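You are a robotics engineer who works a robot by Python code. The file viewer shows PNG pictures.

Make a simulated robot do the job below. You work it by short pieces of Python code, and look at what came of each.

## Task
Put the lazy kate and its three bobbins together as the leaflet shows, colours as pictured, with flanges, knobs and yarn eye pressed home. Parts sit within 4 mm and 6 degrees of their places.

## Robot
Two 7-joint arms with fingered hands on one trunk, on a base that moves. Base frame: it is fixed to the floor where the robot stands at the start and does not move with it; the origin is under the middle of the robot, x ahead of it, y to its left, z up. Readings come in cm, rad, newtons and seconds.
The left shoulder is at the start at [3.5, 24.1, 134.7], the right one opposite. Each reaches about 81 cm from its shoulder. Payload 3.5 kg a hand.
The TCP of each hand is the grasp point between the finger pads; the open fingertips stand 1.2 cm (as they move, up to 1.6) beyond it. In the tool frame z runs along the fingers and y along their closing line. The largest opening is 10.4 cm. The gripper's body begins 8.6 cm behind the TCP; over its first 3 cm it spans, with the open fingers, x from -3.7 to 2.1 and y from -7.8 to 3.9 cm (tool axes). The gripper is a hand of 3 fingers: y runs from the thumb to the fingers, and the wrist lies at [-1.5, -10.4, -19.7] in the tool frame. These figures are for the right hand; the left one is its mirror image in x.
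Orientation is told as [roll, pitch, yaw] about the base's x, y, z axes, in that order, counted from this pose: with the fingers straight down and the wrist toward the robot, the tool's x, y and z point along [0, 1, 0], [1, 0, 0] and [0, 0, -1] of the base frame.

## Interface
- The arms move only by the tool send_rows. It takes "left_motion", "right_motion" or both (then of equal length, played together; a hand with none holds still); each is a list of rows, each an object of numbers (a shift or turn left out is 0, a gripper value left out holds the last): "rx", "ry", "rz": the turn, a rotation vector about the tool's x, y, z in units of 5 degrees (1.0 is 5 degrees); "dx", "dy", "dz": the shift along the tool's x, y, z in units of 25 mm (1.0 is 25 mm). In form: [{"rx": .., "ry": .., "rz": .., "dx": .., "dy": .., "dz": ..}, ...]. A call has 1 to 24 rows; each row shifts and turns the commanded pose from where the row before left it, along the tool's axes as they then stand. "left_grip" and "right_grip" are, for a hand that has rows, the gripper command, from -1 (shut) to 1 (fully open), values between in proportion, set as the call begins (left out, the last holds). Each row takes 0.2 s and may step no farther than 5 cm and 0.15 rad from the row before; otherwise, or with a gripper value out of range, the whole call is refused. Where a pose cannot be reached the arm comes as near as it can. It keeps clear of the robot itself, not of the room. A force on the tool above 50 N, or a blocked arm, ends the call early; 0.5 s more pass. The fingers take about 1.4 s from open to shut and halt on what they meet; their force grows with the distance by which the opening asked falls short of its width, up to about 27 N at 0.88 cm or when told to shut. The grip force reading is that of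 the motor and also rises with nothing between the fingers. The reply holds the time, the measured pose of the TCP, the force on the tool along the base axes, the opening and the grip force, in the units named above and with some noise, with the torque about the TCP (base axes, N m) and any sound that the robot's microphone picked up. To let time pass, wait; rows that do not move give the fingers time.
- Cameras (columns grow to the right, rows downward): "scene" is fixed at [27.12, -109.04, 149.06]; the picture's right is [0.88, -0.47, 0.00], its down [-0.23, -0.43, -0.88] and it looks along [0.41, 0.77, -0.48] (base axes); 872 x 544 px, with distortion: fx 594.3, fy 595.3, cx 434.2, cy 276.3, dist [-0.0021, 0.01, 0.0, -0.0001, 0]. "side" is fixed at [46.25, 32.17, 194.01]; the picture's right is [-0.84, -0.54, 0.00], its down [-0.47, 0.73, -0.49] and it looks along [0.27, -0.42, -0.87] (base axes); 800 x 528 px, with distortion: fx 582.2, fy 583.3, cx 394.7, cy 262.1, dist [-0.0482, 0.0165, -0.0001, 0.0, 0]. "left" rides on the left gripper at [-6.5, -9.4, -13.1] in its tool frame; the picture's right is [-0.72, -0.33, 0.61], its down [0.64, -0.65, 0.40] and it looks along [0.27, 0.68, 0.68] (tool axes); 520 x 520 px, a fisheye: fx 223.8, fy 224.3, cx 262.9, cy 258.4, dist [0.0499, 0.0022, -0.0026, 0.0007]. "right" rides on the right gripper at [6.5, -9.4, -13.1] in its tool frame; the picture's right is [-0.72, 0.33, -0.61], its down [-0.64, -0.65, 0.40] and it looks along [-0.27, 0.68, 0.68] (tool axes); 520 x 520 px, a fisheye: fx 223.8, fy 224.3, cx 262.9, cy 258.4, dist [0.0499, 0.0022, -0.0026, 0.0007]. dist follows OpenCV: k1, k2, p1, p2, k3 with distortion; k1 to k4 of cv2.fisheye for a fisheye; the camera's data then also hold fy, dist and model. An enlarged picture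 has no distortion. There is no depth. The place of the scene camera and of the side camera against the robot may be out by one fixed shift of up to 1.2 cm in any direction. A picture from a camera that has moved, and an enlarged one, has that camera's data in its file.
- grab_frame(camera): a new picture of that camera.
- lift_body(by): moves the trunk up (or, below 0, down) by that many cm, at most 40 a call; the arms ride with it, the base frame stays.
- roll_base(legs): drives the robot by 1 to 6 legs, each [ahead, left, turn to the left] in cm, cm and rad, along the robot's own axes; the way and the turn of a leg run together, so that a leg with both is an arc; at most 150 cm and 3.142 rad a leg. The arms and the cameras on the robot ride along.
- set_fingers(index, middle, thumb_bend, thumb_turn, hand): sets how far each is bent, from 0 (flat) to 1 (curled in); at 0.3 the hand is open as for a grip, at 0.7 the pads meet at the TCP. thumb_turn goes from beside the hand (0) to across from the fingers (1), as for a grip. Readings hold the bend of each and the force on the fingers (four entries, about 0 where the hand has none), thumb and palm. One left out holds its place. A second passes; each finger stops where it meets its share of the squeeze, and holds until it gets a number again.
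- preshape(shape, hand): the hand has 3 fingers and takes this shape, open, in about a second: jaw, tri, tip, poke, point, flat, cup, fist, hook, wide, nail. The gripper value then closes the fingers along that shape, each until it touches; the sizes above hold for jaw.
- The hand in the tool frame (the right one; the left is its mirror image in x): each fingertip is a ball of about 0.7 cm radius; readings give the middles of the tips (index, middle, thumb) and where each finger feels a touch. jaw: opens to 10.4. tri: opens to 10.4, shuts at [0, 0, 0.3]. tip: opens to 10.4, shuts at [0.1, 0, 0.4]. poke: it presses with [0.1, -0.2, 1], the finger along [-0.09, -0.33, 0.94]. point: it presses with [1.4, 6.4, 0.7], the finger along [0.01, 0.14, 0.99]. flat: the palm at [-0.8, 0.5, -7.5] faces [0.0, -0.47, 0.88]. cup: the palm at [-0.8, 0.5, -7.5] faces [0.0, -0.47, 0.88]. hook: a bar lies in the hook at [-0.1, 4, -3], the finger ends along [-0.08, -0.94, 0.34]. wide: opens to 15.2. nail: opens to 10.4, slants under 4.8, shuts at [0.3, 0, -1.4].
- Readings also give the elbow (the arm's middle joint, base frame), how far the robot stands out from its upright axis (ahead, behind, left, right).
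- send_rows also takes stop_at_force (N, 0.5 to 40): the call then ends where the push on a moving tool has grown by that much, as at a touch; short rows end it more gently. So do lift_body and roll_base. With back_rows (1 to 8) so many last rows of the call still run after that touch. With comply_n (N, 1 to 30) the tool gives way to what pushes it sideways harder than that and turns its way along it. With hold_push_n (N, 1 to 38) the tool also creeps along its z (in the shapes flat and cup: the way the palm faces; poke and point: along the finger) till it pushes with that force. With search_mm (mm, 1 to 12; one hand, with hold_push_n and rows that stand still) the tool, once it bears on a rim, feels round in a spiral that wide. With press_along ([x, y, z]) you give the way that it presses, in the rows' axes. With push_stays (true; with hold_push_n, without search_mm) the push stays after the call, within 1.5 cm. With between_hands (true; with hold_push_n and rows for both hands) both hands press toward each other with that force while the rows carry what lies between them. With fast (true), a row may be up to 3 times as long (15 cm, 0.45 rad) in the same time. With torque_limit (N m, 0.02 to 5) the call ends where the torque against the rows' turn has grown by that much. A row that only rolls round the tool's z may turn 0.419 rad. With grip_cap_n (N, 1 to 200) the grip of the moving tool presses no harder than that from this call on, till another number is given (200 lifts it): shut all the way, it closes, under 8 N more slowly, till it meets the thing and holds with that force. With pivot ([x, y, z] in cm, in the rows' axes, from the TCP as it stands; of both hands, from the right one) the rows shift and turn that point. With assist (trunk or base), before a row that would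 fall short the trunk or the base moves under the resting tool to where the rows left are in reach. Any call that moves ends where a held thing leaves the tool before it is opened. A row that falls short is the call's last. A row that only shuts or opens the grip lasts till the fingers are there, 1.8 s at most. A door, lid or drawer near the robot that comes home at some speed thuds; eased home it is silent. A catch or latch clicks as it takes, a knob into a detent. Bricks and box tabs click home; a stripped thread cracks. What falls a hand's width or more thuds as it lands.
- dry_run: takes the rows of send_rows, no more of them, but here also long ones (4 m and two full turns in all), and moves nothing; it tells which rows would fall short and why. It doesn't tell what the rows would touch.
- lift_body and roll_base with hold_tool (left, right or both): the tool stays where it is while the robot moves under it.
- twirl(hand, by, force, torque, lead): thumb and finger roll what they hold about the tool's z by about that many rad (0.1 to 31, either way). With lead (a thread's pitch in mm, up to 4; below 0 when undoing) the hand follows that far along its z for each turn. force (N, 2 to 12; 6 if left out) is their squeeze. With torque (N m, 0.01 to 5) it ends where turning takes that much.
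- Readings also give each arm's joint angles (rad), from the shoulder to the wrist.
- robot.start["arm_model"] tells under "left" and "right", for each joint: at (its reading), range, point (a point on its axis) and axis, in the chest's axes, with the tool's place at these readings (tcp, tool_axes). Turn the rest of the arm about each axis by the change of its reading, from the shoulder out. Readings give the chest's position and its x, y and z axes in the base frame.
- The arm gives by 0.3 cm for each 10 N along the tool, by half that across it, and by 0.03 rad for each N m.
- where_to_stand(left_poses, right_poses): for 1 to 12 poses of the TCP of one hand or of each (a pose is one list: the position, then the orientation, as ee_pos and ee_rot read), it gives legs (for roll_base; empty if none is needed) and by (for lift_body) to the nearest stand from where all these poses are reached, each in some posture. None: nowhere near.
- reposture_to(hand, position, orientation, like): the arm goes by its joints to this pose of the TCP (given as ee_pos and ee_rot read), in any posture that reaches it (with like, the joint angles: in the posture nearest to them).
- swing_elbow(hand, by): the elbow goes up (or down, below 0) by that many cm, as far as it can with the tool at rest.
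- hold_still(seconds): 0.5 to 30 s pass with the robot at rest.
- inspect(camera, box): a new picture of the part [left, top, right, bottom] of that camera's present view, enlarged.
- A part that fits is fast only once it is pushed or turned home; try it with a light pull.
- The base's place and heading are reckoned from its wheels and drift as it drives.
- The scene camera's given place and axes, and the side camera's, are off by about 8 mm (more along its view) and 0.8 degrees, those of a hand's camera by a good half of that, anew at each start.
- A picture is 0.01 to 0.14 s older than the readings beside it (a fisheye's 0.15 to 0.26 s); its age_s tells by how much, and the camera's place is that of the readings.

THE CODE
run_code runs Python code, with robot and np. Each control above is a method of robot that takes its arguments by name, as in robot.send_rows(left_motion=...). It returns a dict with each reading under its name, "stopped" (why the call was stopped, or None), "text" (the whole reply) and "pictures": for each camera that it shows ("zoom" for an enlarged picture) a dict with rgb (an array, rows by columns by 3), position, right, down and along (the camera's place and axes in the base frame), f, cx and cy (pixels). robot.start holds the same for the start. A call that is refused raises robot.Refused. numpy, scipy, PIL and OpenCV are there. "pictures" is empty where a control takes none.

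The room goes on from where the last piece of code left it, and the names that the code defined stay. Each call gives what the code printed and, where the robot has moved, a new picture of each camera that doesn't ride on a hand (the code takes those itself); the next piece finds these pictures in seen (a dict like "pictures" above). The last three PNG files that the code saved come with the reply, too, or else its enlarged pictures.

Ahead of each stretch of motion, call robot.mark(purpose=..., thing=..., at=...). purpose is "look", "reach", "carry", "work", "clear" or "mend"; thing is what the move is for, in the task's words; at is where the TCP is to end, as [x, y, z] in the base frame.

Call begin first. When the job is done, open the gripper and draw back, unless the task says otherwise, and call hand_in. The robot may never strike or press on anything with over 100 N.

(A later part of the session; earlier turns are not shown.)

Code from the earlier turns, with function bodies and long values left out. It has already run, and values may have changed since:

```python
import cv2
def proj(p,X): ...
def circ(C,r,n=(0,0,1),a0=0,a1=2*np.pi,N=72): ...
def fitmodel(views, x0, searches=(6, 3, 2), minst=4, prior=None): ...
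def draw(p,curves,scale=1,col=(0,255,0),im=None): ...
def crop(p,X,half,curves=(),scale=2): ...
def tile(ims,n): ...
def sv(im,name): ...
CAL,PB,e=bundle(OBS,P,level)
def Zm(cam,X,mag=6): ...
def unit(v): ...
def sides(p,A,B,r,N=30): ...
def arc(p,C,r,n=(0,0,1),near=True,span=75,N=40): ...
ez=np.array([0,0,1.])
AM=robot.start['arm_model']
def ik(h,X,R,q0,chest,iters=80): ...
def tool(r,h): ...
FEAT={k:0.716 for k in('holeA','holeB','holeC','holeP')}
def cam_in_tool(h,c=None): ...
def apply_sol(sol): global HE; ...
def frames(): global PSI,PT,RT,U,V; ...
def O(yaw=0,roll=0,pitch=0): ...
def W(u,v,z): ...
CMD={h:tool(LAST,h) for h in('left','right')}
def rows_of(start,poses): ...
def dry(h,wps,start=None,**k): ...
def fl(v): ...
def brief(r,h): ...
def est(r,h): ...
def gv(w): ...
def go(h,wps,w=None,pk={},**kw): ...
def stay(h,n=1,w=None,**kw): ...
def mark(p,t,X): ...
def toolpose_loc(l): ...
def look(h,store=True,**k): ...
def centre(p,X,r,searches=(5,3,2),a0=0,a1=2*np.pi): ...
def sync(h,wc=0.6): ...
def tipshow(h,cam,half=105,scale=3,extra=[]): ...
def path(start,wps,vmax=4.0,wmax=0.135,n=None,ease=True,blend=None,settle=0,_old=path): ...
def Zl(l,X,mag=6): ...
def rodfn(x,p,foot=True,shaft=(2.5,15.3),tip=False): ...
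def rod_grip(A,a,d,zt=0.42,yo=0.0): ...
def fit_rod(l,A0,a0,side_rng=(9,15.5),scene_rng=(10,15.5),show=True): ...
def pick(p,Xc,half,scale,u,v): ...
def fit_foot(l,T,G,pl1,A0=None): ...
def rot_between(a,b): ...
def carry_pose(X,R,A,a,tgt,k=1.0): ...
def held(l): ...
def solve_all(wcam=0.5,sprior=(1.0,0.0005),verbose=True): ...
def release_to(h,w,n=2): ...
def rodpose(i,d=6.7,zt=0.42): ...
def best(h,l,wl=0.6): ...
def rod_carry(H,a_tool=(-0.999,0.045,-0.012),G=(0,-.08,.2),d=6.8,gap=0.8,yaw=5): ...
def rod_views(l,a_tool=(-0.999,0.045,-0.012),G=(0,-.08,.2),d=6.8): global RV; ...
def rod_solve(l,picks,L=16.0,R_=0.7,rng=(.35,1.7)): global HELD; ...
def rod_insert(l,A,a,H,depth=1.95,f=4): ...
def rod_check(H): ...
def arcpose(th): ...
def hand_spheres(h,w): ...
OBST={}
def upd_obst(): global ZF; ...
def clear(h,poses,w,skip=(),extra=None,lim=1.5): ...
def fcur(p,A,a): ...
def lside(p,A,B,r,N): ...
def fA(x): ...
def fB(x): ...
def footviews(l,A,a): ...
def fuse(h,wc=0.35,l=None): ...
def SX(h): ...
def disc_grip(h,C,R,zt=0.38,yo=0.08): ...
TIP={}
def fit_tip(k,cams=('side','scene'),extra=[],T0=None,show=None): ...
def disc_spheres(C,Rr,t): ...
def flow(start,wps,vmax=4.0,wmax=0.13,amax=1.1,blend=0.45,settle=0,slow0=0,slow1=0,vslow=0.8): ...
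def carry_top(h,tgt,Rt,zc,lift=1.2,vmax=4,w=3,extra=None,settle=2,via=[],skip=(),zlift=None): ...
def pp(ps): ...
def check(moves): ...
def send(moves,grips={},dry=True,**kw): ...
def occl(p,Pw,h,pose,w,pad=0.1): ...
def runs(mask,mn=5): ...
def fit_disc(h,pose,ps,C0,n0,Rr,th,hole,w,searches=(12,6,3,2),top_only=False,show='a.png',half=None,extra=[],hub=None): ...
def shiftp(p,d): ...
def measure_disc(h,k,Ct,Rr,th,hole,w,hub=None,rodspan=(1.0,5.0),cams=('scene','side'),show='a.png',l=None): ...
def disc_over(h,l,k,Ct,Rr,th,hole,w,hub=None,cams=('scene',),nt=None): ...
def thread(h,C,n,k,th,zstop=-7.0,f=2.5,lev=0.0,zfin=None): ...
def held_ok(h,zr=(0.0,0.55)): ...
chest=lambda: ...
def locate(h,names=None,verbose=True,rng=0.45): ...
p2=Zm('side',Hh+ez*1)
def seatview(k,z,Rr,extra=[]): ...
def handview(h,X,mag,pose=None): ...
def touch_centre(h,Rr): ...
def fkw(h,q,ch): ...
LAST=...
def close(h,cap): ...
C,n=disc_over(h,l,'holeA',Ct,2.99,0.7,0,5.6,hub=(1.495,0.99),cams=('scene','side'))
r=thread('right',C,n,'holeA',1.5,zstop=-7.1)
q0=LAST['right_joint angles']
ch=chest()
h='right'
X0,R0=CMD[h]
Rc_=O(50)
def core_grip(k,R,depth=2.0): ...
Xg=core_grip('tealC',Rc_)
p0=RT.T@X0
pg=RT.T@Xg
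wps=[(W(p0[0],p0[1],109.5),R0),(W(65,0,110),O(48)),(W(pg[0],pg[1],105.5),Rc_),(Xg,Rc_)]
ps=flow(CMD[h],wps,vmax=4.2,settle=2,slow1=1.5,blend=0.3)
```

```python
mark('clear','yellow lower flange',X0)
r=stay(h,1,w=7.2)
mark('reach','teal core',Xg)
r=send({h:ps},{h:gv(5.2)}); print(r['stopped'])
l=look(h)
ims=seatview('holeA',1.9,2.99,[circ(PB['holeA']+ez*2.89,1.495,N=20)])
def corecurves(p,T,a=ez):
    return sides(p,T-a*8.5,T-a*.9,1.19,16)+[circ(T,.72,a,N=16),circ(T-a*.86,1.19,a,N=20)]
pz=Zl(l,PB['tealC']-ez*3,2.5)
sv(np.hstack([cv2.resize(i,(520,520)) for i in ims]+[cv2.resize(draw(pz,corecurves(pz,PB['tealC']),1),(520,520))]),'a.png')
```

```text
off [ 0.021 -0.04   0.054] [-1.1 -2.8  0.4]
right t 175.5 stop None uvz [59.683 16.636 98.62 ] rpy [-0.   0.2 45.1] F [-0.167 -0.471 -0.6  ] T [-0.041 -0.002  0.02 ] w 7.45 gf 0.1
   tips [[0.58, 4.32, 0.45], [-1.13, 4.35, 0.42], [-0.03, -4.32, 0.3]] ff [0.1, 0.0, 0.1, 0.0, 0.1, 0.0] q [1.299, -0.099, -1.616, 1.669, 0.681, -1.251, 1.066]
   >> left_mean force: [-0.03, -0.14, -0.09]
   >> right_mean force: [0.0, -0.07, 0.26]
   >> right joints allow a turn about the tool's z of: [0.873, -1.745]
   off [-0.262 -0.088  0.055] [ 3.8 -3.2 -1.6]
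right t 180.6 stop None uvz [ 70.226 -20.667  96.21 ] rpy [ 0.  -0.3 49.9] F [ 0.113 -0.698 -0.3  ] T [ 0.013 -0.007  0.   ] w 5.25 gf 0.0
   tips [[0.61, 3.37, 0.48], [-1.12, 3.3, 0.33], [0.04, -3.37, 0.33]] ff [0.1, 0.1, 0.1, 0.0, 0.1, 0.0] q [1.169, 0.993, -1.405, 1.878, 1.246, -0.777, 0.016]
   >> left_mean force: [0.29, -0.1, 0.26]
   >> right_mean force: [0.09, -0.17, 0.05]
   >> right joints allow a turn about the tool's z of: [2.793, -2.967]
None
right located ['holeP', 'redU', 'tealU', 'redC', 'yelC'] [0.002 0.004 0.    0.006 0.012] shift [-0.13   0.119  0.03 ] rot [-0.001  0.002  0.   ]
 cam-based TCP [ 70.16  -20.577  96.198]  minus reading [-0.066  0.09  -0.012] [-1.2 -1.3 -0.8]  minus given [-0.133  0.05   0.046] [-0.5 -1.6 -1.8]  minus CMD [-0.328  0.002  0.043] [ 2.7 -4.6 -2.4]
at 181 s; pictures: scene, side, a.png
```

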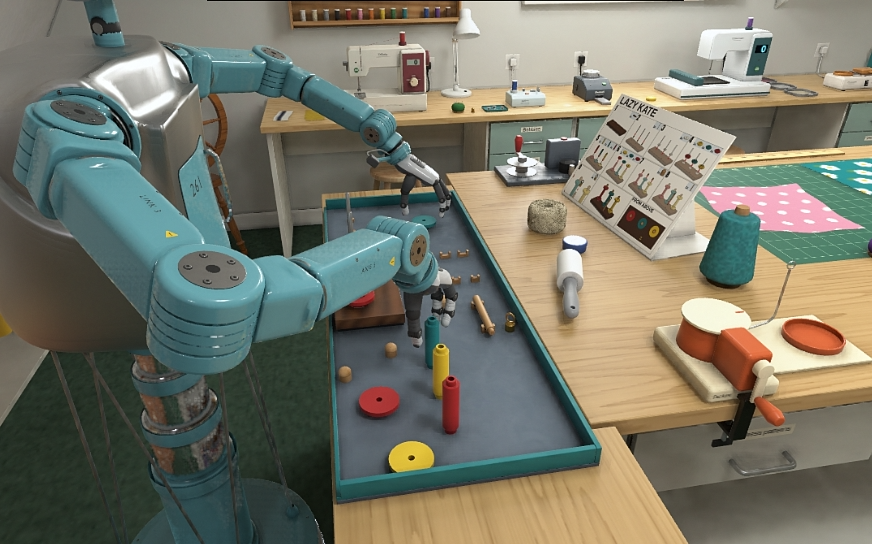

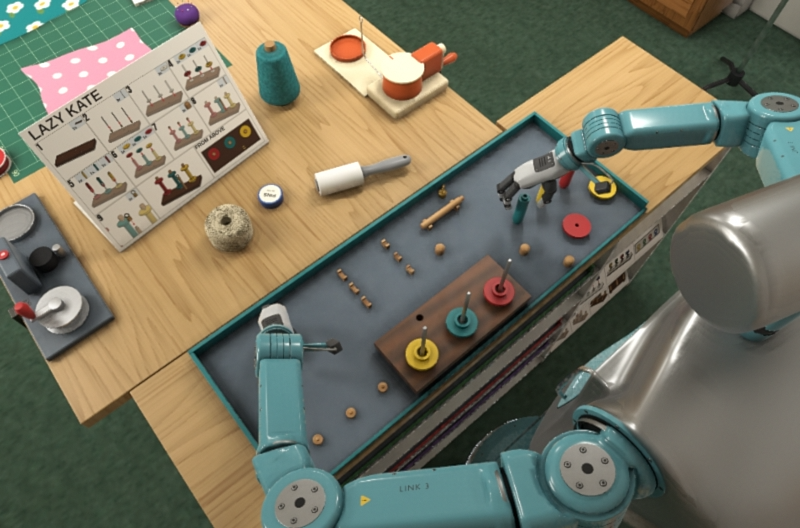

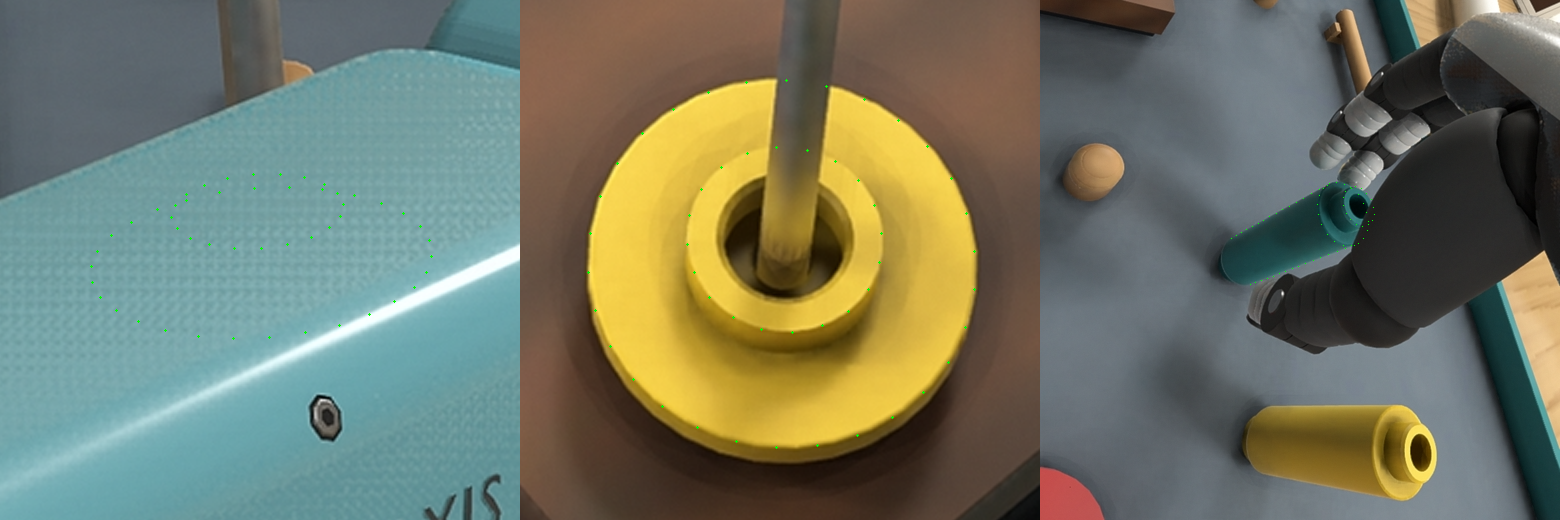

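```python
fuse(h,l=l)
r=send({h:[(Xg,Rc_),(Xg,Rc_)]},{h:gv(0)},grip_cap_n=14)
if r[h+'_finger forces'][4]<8: r=stay(h,2)
print(touch_centre(h,1.19))
FEAT.pop('tealC');OBST.pop('tealC')
l=look(h)
def fit_core(h,pose,ps,T0,a0,w,searches=(10,5,3,2),show='a.png',extra=[],bottom=True):
    """T0 top centre, a0 up axis. returns bottom centre, axis"""
    B0=T0-a0*9.4
    def ax(x): return x[:3],unit(a0+x[3]*U+x[4]*V)
    def curves(x,p):
        B,a=ax(x);cs=sides(p,B+a*1.1,B+a*8.3,1.19,40)
        el=unit(p['position']-B)@a
        cs.append(arc(p,B+a*.86,1.19,a,span=70,N=24))
        cs.append(arc(p,B+a*8.54,1.19,a,span=170,N=50))
        cs.append(arc(p,B+a*9.4,.445+.04,a,span=178,N=30))
        return cs
    x=np.r_[B0,0,0];vs=[]
    for p in ps:
        idx=[]
        for j,c in enumerate(curves(x,p)):
            m=~occl(p,c,h,pose,w)
            uv=proj(p,c);H_,W_=p['rgb'].shape[:2];m&=(uv[:,0]>12)&(uv[:,0]<W_-12)&(uv[:,1]>12)&(uv[:,1]<H_-12)
            if j==4: m[:]=False
            if j==3: m[:10]=False;m[-10:]=False
            idx+=[(j,r_) for r_ in runs(m)]
        if idx: vs.append((p,lambda x,p=p,idx=idx:(lambda cs:[cs[j][r_] for j,r_ in idx])(curves(x,p))))
    x,q=fitmodel(vs,x,searches=searches,minst=2.5,prior=lambda x:np.r_[x[3:]*10,(x[:3]+ax(x)[1]*7.05-(B0+a0*7.05))*10])
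    B,a=ax(x);X,R=pose
    print('core bottom',RT.T@B,'axis',RT.T@a,q,'in tool',R.T@(B-X),R.T@a)
    if show:
        ims=[]
        for p,f in vs:
            im=draw(p,[c[::2] for c in f(x)]+[circ(B,.85,a,N=16)]+extra,1);ims.append(cv2.resize(im,(640,640)))
        sv(tile(ims,3),show)
    return B,a
pose=toolpose_loc(l)
B,a=fit_core(h,pose,[Zl(l,PB['tealC']-ez*5,5),Zm('scene',PB['tealC']-ez*4.7,6),Zm('side',PB['tealC']-ez*4.7,6)],PB['tealC'],ez,2.0)
```

```text
off [ 0.003  0.037 -0.165] [-4.1 -1.8 -1.6]
right t 181.5 stop None uvz [ 70.491 -20.542  95.99 ] rpy [-0.2  0.1 49.9] F [0.382 0.119 0.7  ] T [-0.01  -0.003  0.03 ] w 3.16 gf 0.1
   tips [[0.62, 1.85, 0.33], [-1.11, 2.31, 0.36], [-0.04, -2.58, 0.28]] ff [0.1, 0.0, 0.0, 0.0, 0.0, 0.1] q [1.173, 0.983, -1.407, 1.868, 1.243, -0.785, 0.017]
   >> right joints allow a turn about the tool's z of: [2.793, -2.967]
   off [ 0.009  0.049 -0.145] [-4.1 -1.8 -1.6]
right t 182.4 stop None uvz [ 70.497 -20.53   96.01 ] rpy [-0.2  0.1 49.9] F [ 0.167  0.471 -0.1  ] T [0.004 0.054 0.   ] w 1.15 gf 14.0
   tips [[0.62, 1.04, 0.55], [-1.12, 1.39, 0.4], [-0.04, -1.84, 0.24]] ff [5.7, 2.5, 0.1, 0.0, 8.0, 0.1] q [1.173, 0.983, -1.407, 1.869, 1.243, -0.785, 0.017]
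   >> left_mean force: [0.03, -0.28, -0.26]
   >> right_mean force: [-0.1, 0.15, 0.42]
   >> right_touch: [[0.31, 0.75, 0.49], [-1.04, 0.93, 0.45], [-0.16, -1.32, 0.35]]
   >> right joints allow a turn about the tool's z of: [2.793, -2.967]
[-0.481 -0.147]
right located ['holeP', 'redU', 'tealU', 'redC', 'yelC'] [0.002 0.004 0.003 0.006 0.01 ] shift [-0.081  0.167  0.124] rot [-0.002  0.002 -0.001]
 cam-based TCP [ 70.367 -20.516  96.146]  minus reading [-0.131  0.014  0.136] [-1.6 -1.9 -0.6]  minus given [-0.099  0.088  0.135] [-2.3 -1.7 -1.6]  minus CMD [-0.121  0.063 -0.009] [-5.7 -3.7 -2.3]
core bottom [ 70.578 -20.843  88.93 ] axis [ 0.003 -0.001  1.   ] (0.39, 182, 0.7) in tool [-0.326 -0.099  7.219] [-0.009 -0.    -1.   ]
at 182 s; pictures: scene, side, a.png
```

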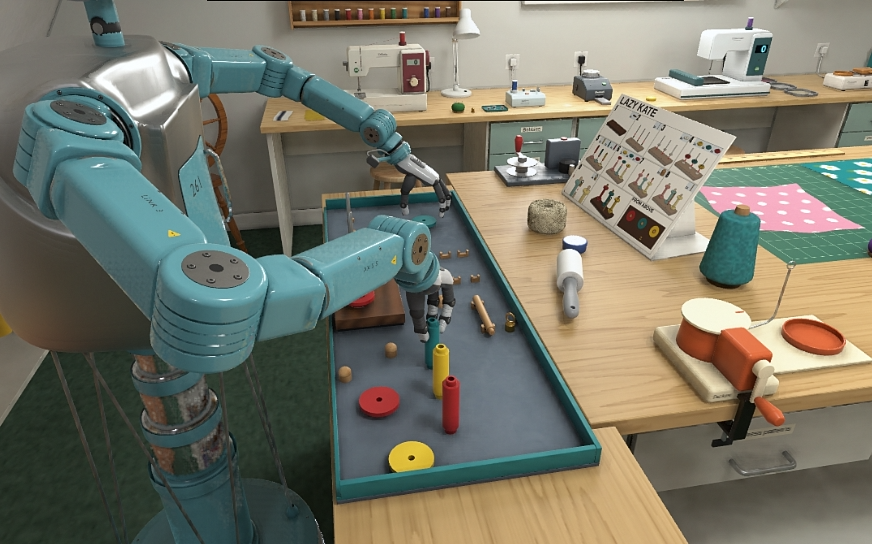

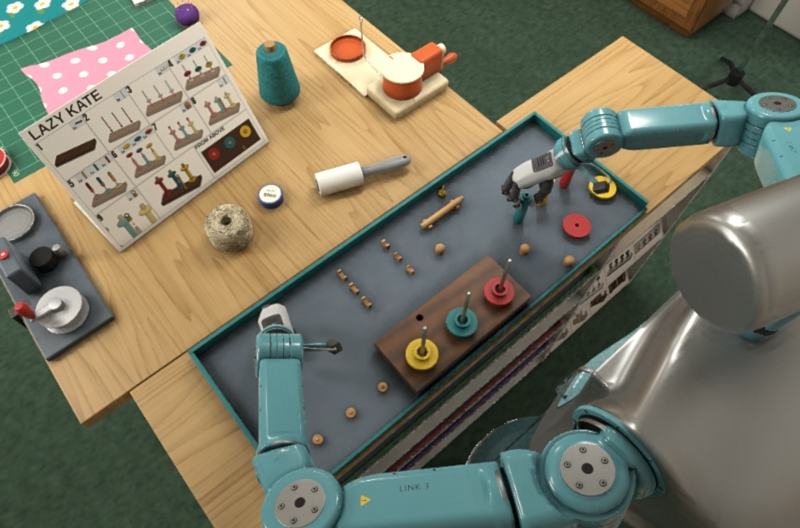

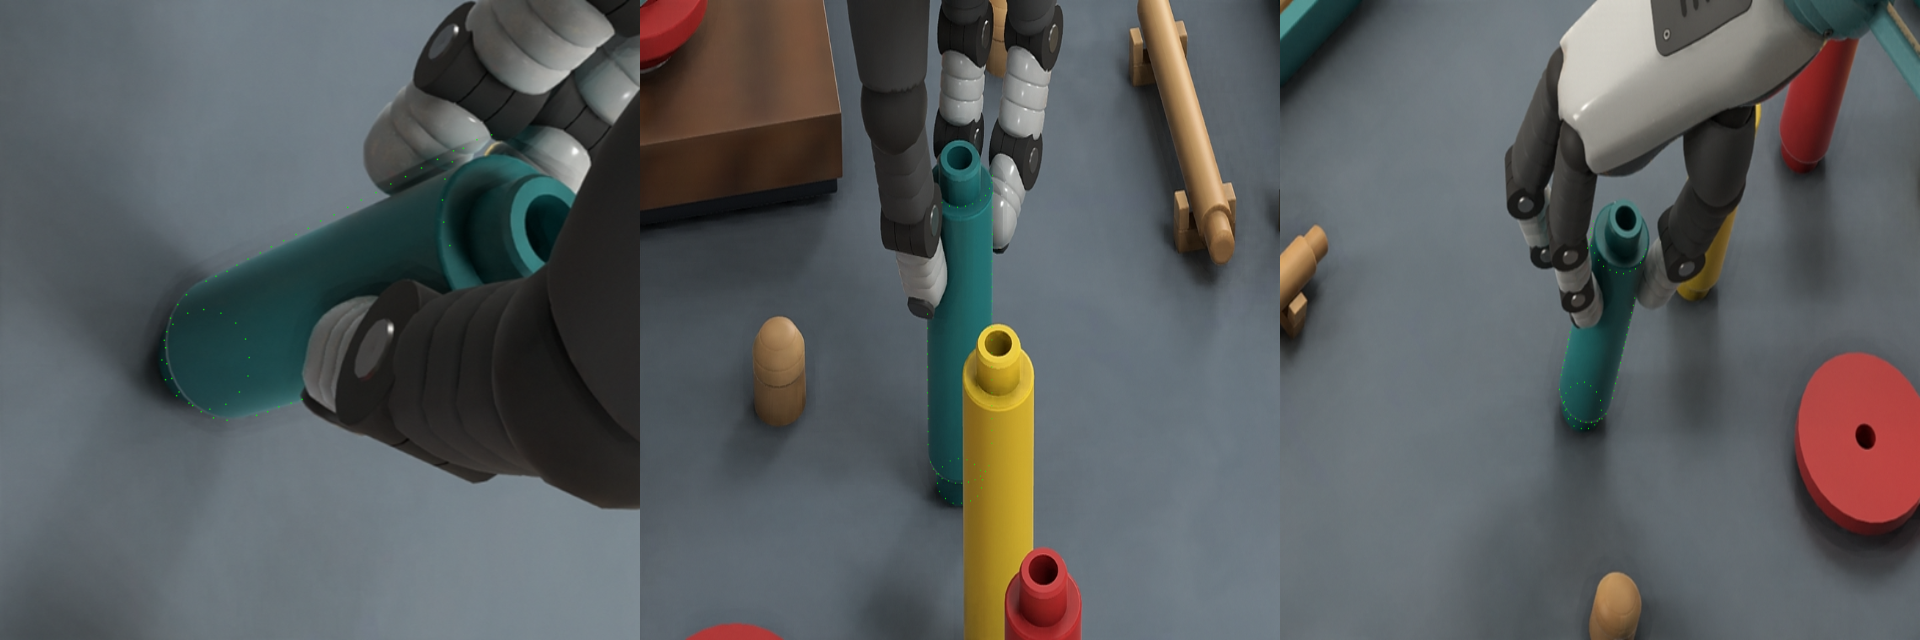

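```python
fuse(h,l=l)
X0,R0=CMD[h]
Bt=R0.T@(B-X0);at_=R0.T@a
Bt=pose[1].T@(B-pose[0]);at_=pose[1].T@a
def core_sph(Bt,at_): return np.array([np.r_[Bt+at_*s,1.19] for s in np.linspace(1.19,8.2,8)])
def core_carry(k,Bt,at_,yaw=50,gap=0.55):
    X0,R0=CMD[h];p0=RT.T@X0
    Rt=O(yaw);Rt=rot_between(Rt@at_,ez)@Rt
    Xh=TIP[k]+ez*gap-Rt@Bt;ph=RT.T@Xh
    return Xh,Rt,p0,ph
Xh,Rt,p0,ph=core_carry('holeB',Bt,at_)
wps=[(W(p0[0],p0[1],p0[2]+6),R0),(W(67,-6,ph[2]+1.2),Rt),(W(ph[0]+.2,ph[1]-.3,ph[2]+1.4),Rt),(Xh,Rt)]
ps=flow(CMD[h],wps,vmax=4.0,settle=2,slow0=1.0,slow1=0.8)
print(len(ps),ph);clear(h,ps,2.0,extra=core_sph(Bt,at_))
mark('carry','teal core',Xh)
r=send({h:ps}); print(r['stopped'])
l=look(h);pose=toolpose_loc(l)
def core_over(k,l,Bt,at_):
    pose=toolpose_loc(l);CMD[h]=pose;X,R=pose
    B0=X+R@Bt;a0=R@at_;T=TIP[k];ar=unit(T-PB[k])
    ps=[Zl(l,B0+a0*3,4.5),Zm('scene',B0+a0*3.5,6),Zm('side',B0+a0*3.5,6)]
    B,a=fit_core(h,pose,ps,B0+a0*9.4,a0,2.0,extra=[circ(T,.25,N=10)]+sides(ps[0],T-ar*7,T-ar*.3,.395,24))
    print('bottom-tip',RT.T@(B-T));return B,a
B,a=core_over('holeB',l,Bt,at_)
```

```text
18 [ 59.585   6.897 113.441]
clearance right {'rodB': (0.55, 15, [-0.3, -0.1, 6.0]), 'floor': (0.4, 0, [-0.3, -0.1, 6.0])}
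   off [ 0.314 -0.029  0.119] [ 0.7  6.4 -1.7]
right t 186.2 stop None uvz [ 59.898   6.868 113.56 ] rpy [-0.2  0.2 49.9] F [ 0.006  0.316 -0.3  ] T [ 0.007  0.013 -0.04 ] w 1.0 gf 14.4
   tips [[0.58, 0.77, 0.34], [-1.18, 1.41, 0.44], [-0.05, -1.56, 0.22]] ff [9.1, 7.5, 0.0, 0.0, 13.9, 0.0] q [1.592, 0.218, -1.37, 2.044, 1.093, -1.382, 0.946]
   >> left_mean force: [-0.05, -0.14, 0.34]
   >> right_mean force: [0.13, 0.12, 0.15]
   >> right_touch: [[0.13, 0.51, 0.4], [-0.96, 1.02, 0.4], [-0.17, -1.01, 0.31]]
   >> right joints allow a turn about the tool's z of: [2.269, -2.793]
None
right located ['holeP', 'tealU'] [0. 0.] shift [-0.002 -0.077  0.036] rot [-0.     0.001  0.001]
 cam-based TCP [ 59.819   6.812 113.52 ]  minus reading [-0.079 -0.055 -0.04 ] [ 0.5 -1.3 -0.9]  minus given [ 0.032 -0.084  0.042] [ 0.1 -0.5 -1. ]  minus CMD [ 0.234 -0.084  0.08 ] [ 1.2  5.1 -2.5]
core bottom [ 60.229   6.185 106.436] axis [-0.001  0.039  0.999] (0.39, 137, 0.74) in tool [-0.685 -0.196  7.088] [ 0.022  0.026 -0.999]
bottom-tip [ 0.408 -0.381  0.761]
at 186 s; pictures: scene, side, a.png
```

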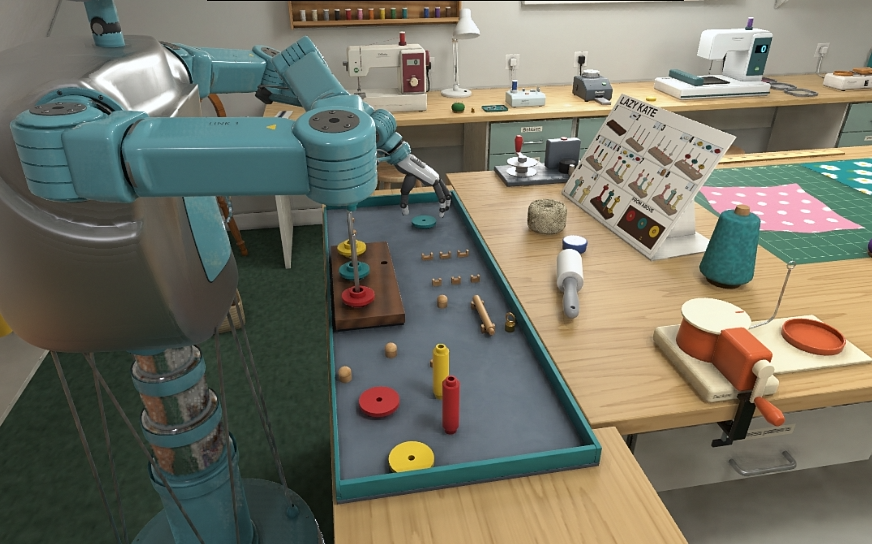

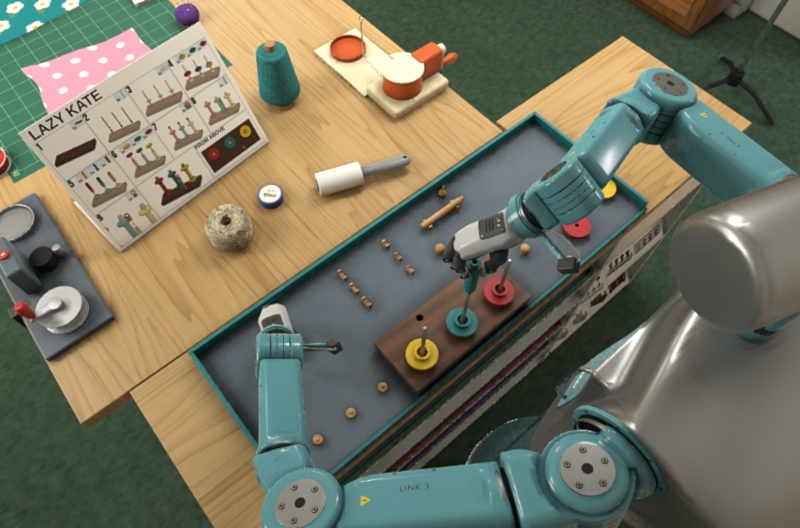

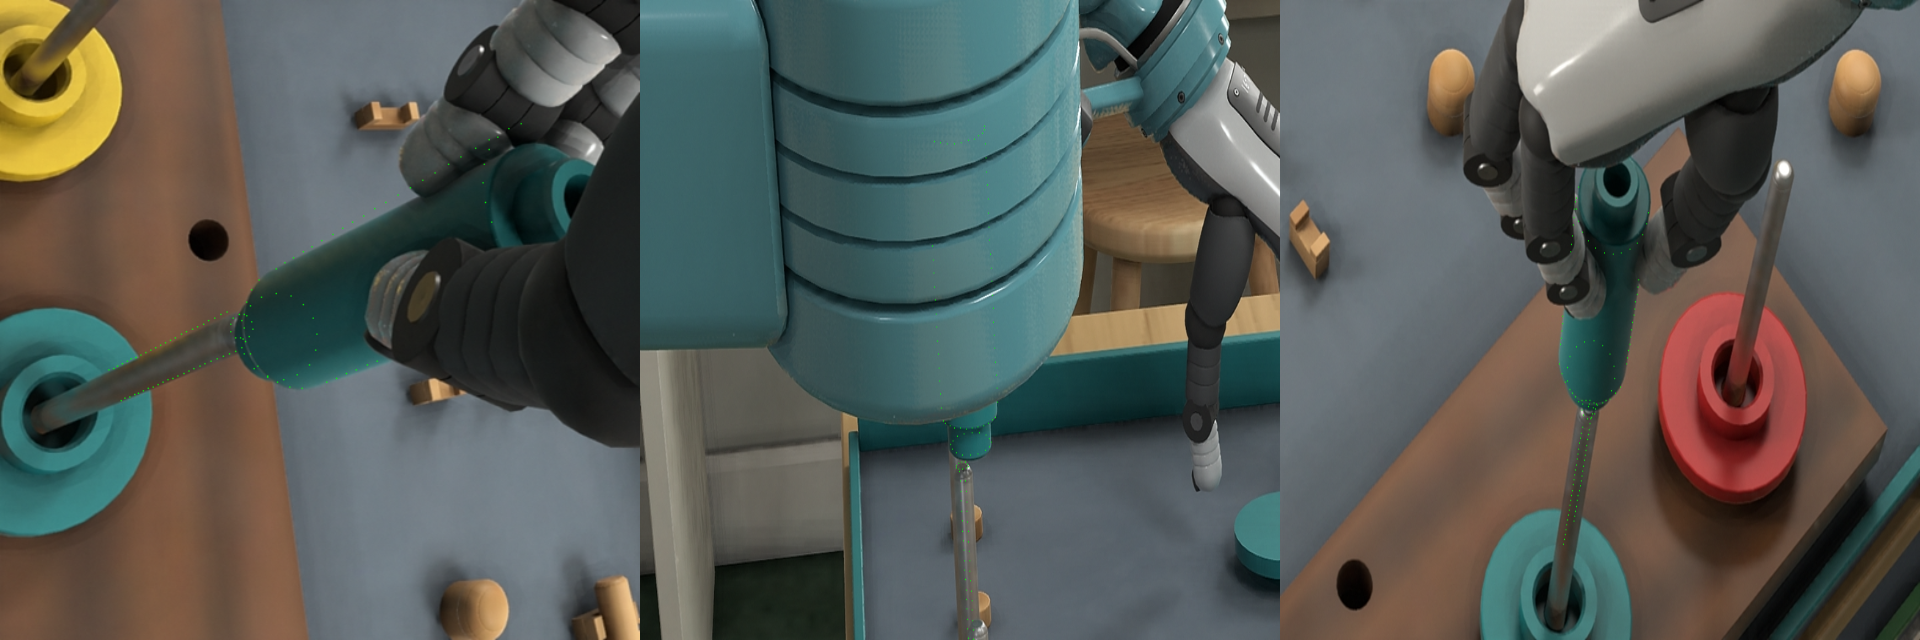

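```python
def fit_core2(h,pose,ps,B0,a0,w,smax=(8.3,8.3,8.3),searches=(12,6,3,2),show='a.png',extra=[],G=None):
    def ax(x): return x[:3],unit(a0+x[3]*U+x[4]*V)
    def curves(x,p,sm):
        B,a=ax(x);cs=sides(p,B+a*1.0,B+a*sm,1.19,max(6,int(sm*6)))
        cs.append(arc(p,B+a*.86,1.19,a,span=70,N=24))
        el=unit(p['position']-B)@a
        if el<0.7:
            cs.append(arc(p,B+a*.05,.85,a,span=65,N=20))
        return cs
    x=np.r_[B0,0,0];vs=[]
    for p,sm in zip(ps,smax):
        idx=[]
        for j,c in enumerate(curves(x,p,sm)):
            m=~occl(p,c,h,pose,w)
            uv=proj(p,c);H_,W_=p['rgb'].shape[:2];m&=(uv[:,0]>14)&(uv[:,0]<W_-14)&(uv[:,1]>14)&(uv[:,1]<H_-14)
            idx+=[(j,r_) for r_ in runs(m)]
        if idx: vs.append((p,lambda x,p=p,idx=idx,sm=sm:(lambda cs:[cs[j][r_] for j,r_ in idx])(curves(x,p,sm))))
    G=B0+a0*6.8 if G is None else G
    def pr(x):
        B,a=ax(x);d=G-B;d=d-a*(d@a)
        return np.r_[x[3:]*5,d*8]
    x,q=fitmodel(vs,x,searches=searches,minst=2.5,prior=pr)
    B,a=ax(x);X,R=pose
    print('core bottom',RT.T@B,'axis',RT.T@a,q,'in tool',R.T@(B-X),R.T@a)
    if show:
        ims=[]
        for p,f in vs:
            hp=np.linalg.norm(np.diff(proj(p,[B,B+p['right']]),axis=0))*(3.6)
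            ims.append(cv2.resize(crop(p,B+a*1.5,hp,[c for c in f(x)]+extra,320/hp),(640,640)))
        sv(tile(ims,3),show)
    return B,a
X,R=pose=toolpose_loc(l)
tc=touch_centre(h,1.19);print(tc)
G=X+R@np.array([tc[0],tc[1],0.35])
T=TIP['holeB'];ar=unit(T-PB['holeB'])
a0=unit(G-B);
ps_=[Zl(l,B+a0*2,6),Zm('scene',B+a0*1,6),Zm('side',B+a0*2,6)]
B2,a2=fit_core2(h,pose,ps_,B,a0,2.0,smax=(7,1.6,7),G=G,extra=[circ(T,.25,N=10)]+sides(ps_[0],T-ar*7,T-ar*.3,.395,24))
print(RT.T@(B2-T))
```

```text
[-0.907 -0.125]
core bottom [ 60.234   6.218 106.329] axis [0.014 0.002 1.   ] (0.19, 154, 0.9) in tool [-0.667 -0.168  7.196] [-0.014  0.008 -1.   ]
[ 0.413 -0.348  0.654]
at 186 s; pictures: a.png
```

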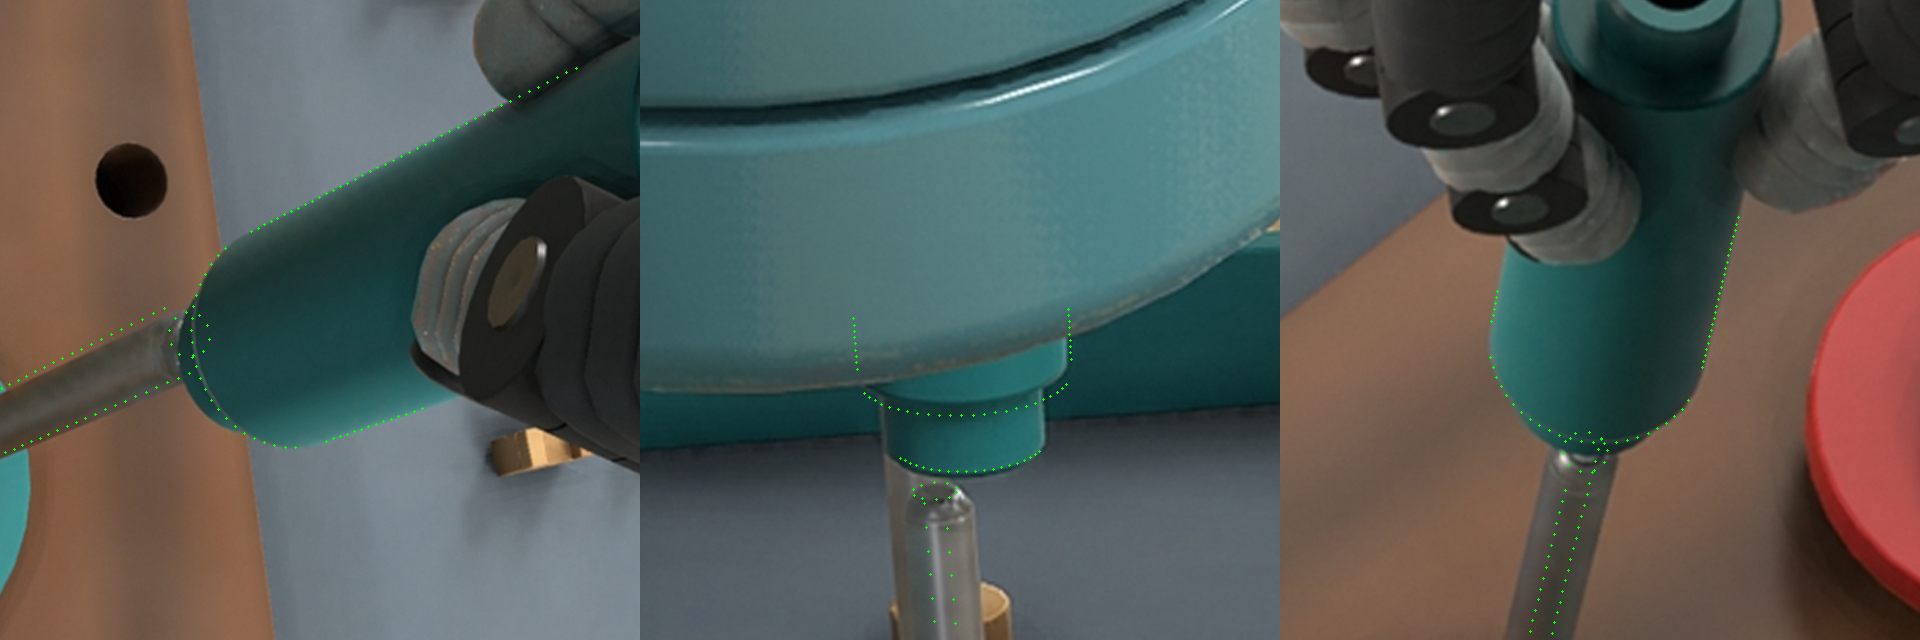

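```python
def thread_core(k,B,a,dT=np.zeros(3),f=3.0,dend=12.4):
    X,R=CMD[h];T=TIP[k]+dT;ar=unit(T-PB[k])
    dR=rot_between(a,ar);R1_=dR@R;off=dR@(X-B);gap=(B-T)[2]
    ds=[max(gap*0.75,0.3),0.3,0.15,0.0,-0.2,-0.45,-0.8];d=-0.8
    while d>-dend+0.5: d-=0.5;ds.append(d)
    ds.append(-dend)
    ps=[(T+ar*d+off,R1_) for d in ds]
    print(len(ps))
    if len(ps)>24:
        ds=ds[:7]+list(np.linspace(-0.8,-dend,18)[1:]);ps=[(T+ar*d+off,R1_) for d in ds]
    mark('carry','core',ps[-1][0])
    r=send({h:ps},stop_at_force=f)
    print('bottom above board',(tool(r,h)[0]-off-PB[k])@ez)
    return r,off
r,off=thread_core('holeB',B2,a2,dT=RT@np.array([0.04,-0.03,0]))
print(r['text'][:600])
```

```text
31
right t 193.0 stop stopped in row 24 (right hand): the force on the tool changed by as much as was asked; the commanded pose now lies on the row's line, as far along as the tool got uvz [ 59.383   7.042 100.75 ] rpy [-0.7 -0.5 49.9] F [-0.203 -0.692  1.6  ] T [0.007 0.013 0.   ] w 1.0 gf 13.7
   tips [[0.56, 0.74, 0.36], [-1.12, 1.44, 0.4], [-0.05, -1.56, 0.22]] ff [7.0, 8.7, 0.0, 0.0, 14.0, 0.0] q [1.367, 0.237, -1.614, 2.033, 0.735, -1.223, 1.011]
   >> right_touch: [[0.33, 0.51, 0.45], [-1.05, 1.02, 0.4], [-0.25, -1.21, 0.32]]
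   >> right joints allow a turn about the tool's z of: [2.094, -2.793]
   >> stopped in row 24 (right hand): the force on the tool changed by as much as was asked; the commanded pose now lies on the row's line, as far along as the tool got
bottom above board 1.891048077056027
t: 193.0
left_ee_pos: [84.87, 9.36, 92.56]
left_ee_rot: [-0.001, 0.002, -0.564]
left_wrist_force: [0.5, -0.2, -0.3]
left_ft_torque: [0.04, -0.03, 0.05]
left_gripper_width: 7.45
left_gripper_force: 0.1
left_shape: jaw
left_bend: [0.42, 0.42, 0.41, 0.99]
left_finger forces: [0.0, 0.0, 0.0, 0.0, 0.0, 0.0]
left_fingertips: [[-0.54, 4.31, 0.47], [1.13, 4.25, 0.36], [-0.01, -4.36, 0.33]]
left_joint angles: [1.391, 1.061, -1.772, 1.51, 1.197, -0.531, 0.415]
left_elbow: [57.16, 32.06, 124.15]
right_ee_pos: [58.79, -10.94, 100.75]
right_ee_rot: [-0.012, -0.008, 0.569]
right_wrist_force: [-0.4, -0.6, 1.
at 193 s; pictures: scene, side
```

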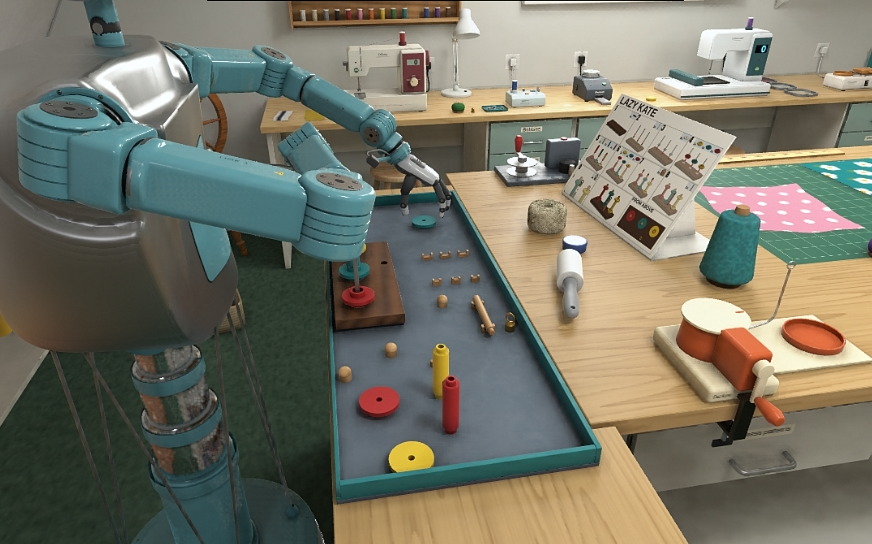

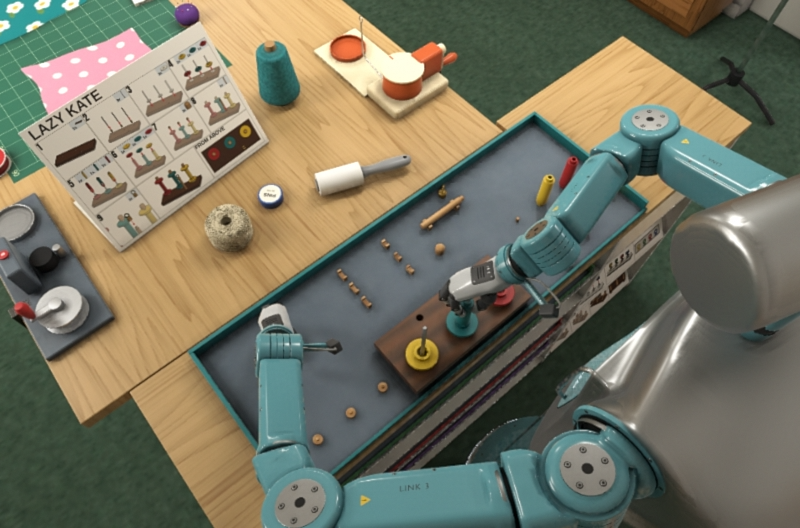

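```python
print([x for x in r['text'].split('\n') if 'sound' in x or 'click' in x or 'heard' in x])
l=look(h)
Hh=PB['holeB']
cv_=lambda p:[arc(p,Hh+ez*2.89,1.495,span=120,N=30),arc(p,Hh+ez*2.89,1.19,span=85,N=20),arc(p,Hh+ez*1.9,2.99,span=120,N=40)]
pz=Zl(l,Hh+ez*3,6);p2=Zm('scene',Hh+ez*3);p3=Zm('side',Hh+ez*3)
sv(tile([cv2.resize(crop(p,Hh+ez*2.9,130,cv_(p),2.5),(640,640)) for p in(pz,p2,p3)],3),'a.png')
```

```text
[]
locate: too few ['tealU']
Traceback (most recent call last):
  File "code102", line 5, in <module>
    pz=Zl(l,Hh+ez*3,6);p2=Zm('scene',Hh+ez*3);p3=Zm('side',Hh+ez*3)
  File "code29", line 3, in Zl
    def Zl(l,X,mag=6): return setpose(corr(zoom_at(l['h'],X,l['full'],mag),l['h']),l['pos'],l['R'])
                                                   ~^^^^^
TypeError: 'NoneType' object is not subscriptable
at 193 s; pictures: 898_zoom.png, 899_zoom.png
```

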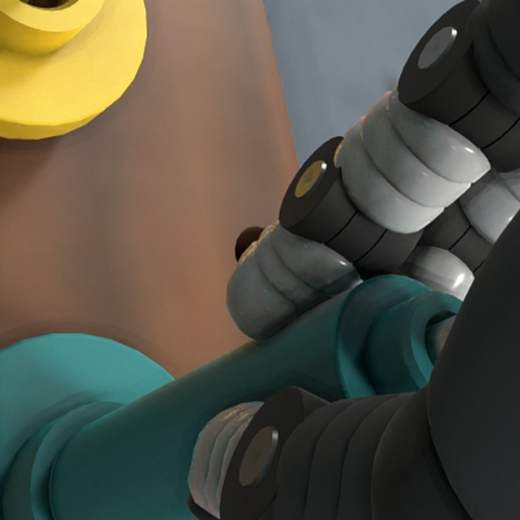

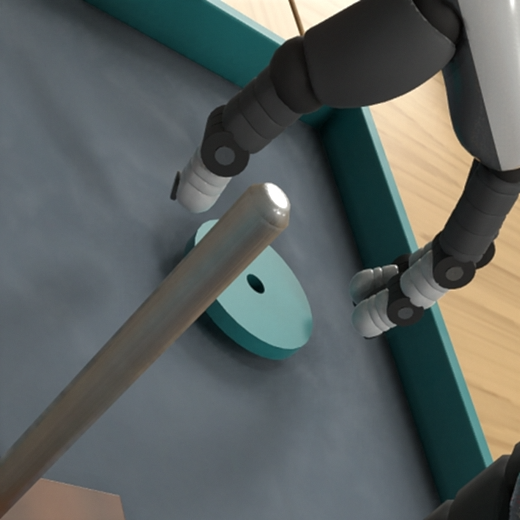

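```python
Hh=PB['holeB']
cv_=lambda p:[arc(p,Hh+ez*2.89,1.495,span=120,N=30),arc(p,Hh+ez*2.89,1.19,span=85,N=20),arc(p,Hh+ez*1.9,2.99,span=120,N=40)]
pz=Zm(h,Hh+ez*3,6);p2=Zm('scene',Hh+ez*3);p3=Zm('side',Hh+ez*3)
sv(tile([cv2.resize(crop(p,Hh+ez*2.9,130,cv_(p),2.5),(640,640)) for p in(pz,p2,p3)],3),'a.png')
```

```text
at 193 s; pictures: a.png
```

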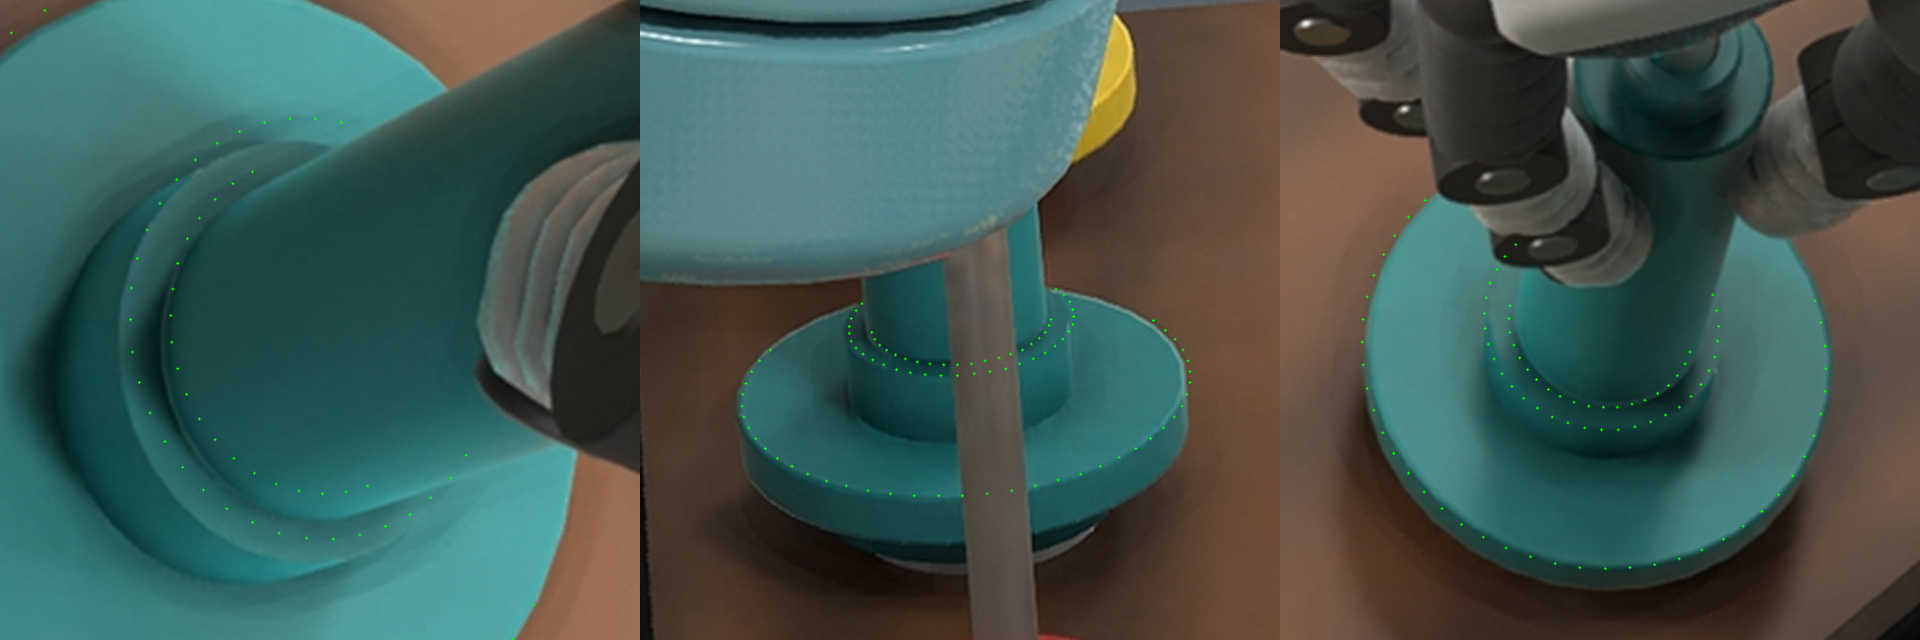

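```python
def sounds(r): return [x for x in r['text'].split('\n') if any(k in x.lower() for k in('sound','click','heard','thud','micro','crack'))]
X,R=CMD[h]
mark('work','teal core',X-ez*0.3)
ps=[(X-ez*d,R) for d in (0.15,0.3,0.45,0.6,0.75,0.9)]
r=send({h:ps},stop_at_force=14)
print(sounds(r), 'cmd z',CMD[h][0][2])
pz=Zm(h,Hh+ez*3,6);p2=Zm('scene',Hh+ez*3);p3=Zm('side',Hh+ez*3)
sv(tile([cv2.resize(crop(p,Hh+ez*2.9,130,cv_(p),2.5),(640,640)) for p in(pz,p2,p3)],3),'a.png')
```

```text
off [0.099 0.052 0.84 ] [ 4.1 -6.   3. ]
right t 194.6 stop None uvz [ 59.482   7.094 100.69 ] rpy [-0.8 -0.9 50.1] F [-0.388 -0.435 14.1  ] T [-0.104  0.031 -0.04 ] w 1.02 gf 13.2
   tips [[0.56, 0.74, 0.36], [-1.08, 1.43, 0.34], [-0.12, -1.66, 0.19]] ff [7.3, 9.9, 0.0, 0.0, 16.0, 0.0] q [1.36, 0.234, -1.616, 2.028, 0.721, -1.218, 1.011]
   >> right_touch: [[0.17, 0.31, 0.47], [-1.07, 1.03, 0.29], [-0.25, -1.26, 0.3]]
   >> right joints allow a turn about the tool's z of: [2.094, -2.793]
[] cmd z 99.85
at 195 s; pictures: scene, side, a.png
```

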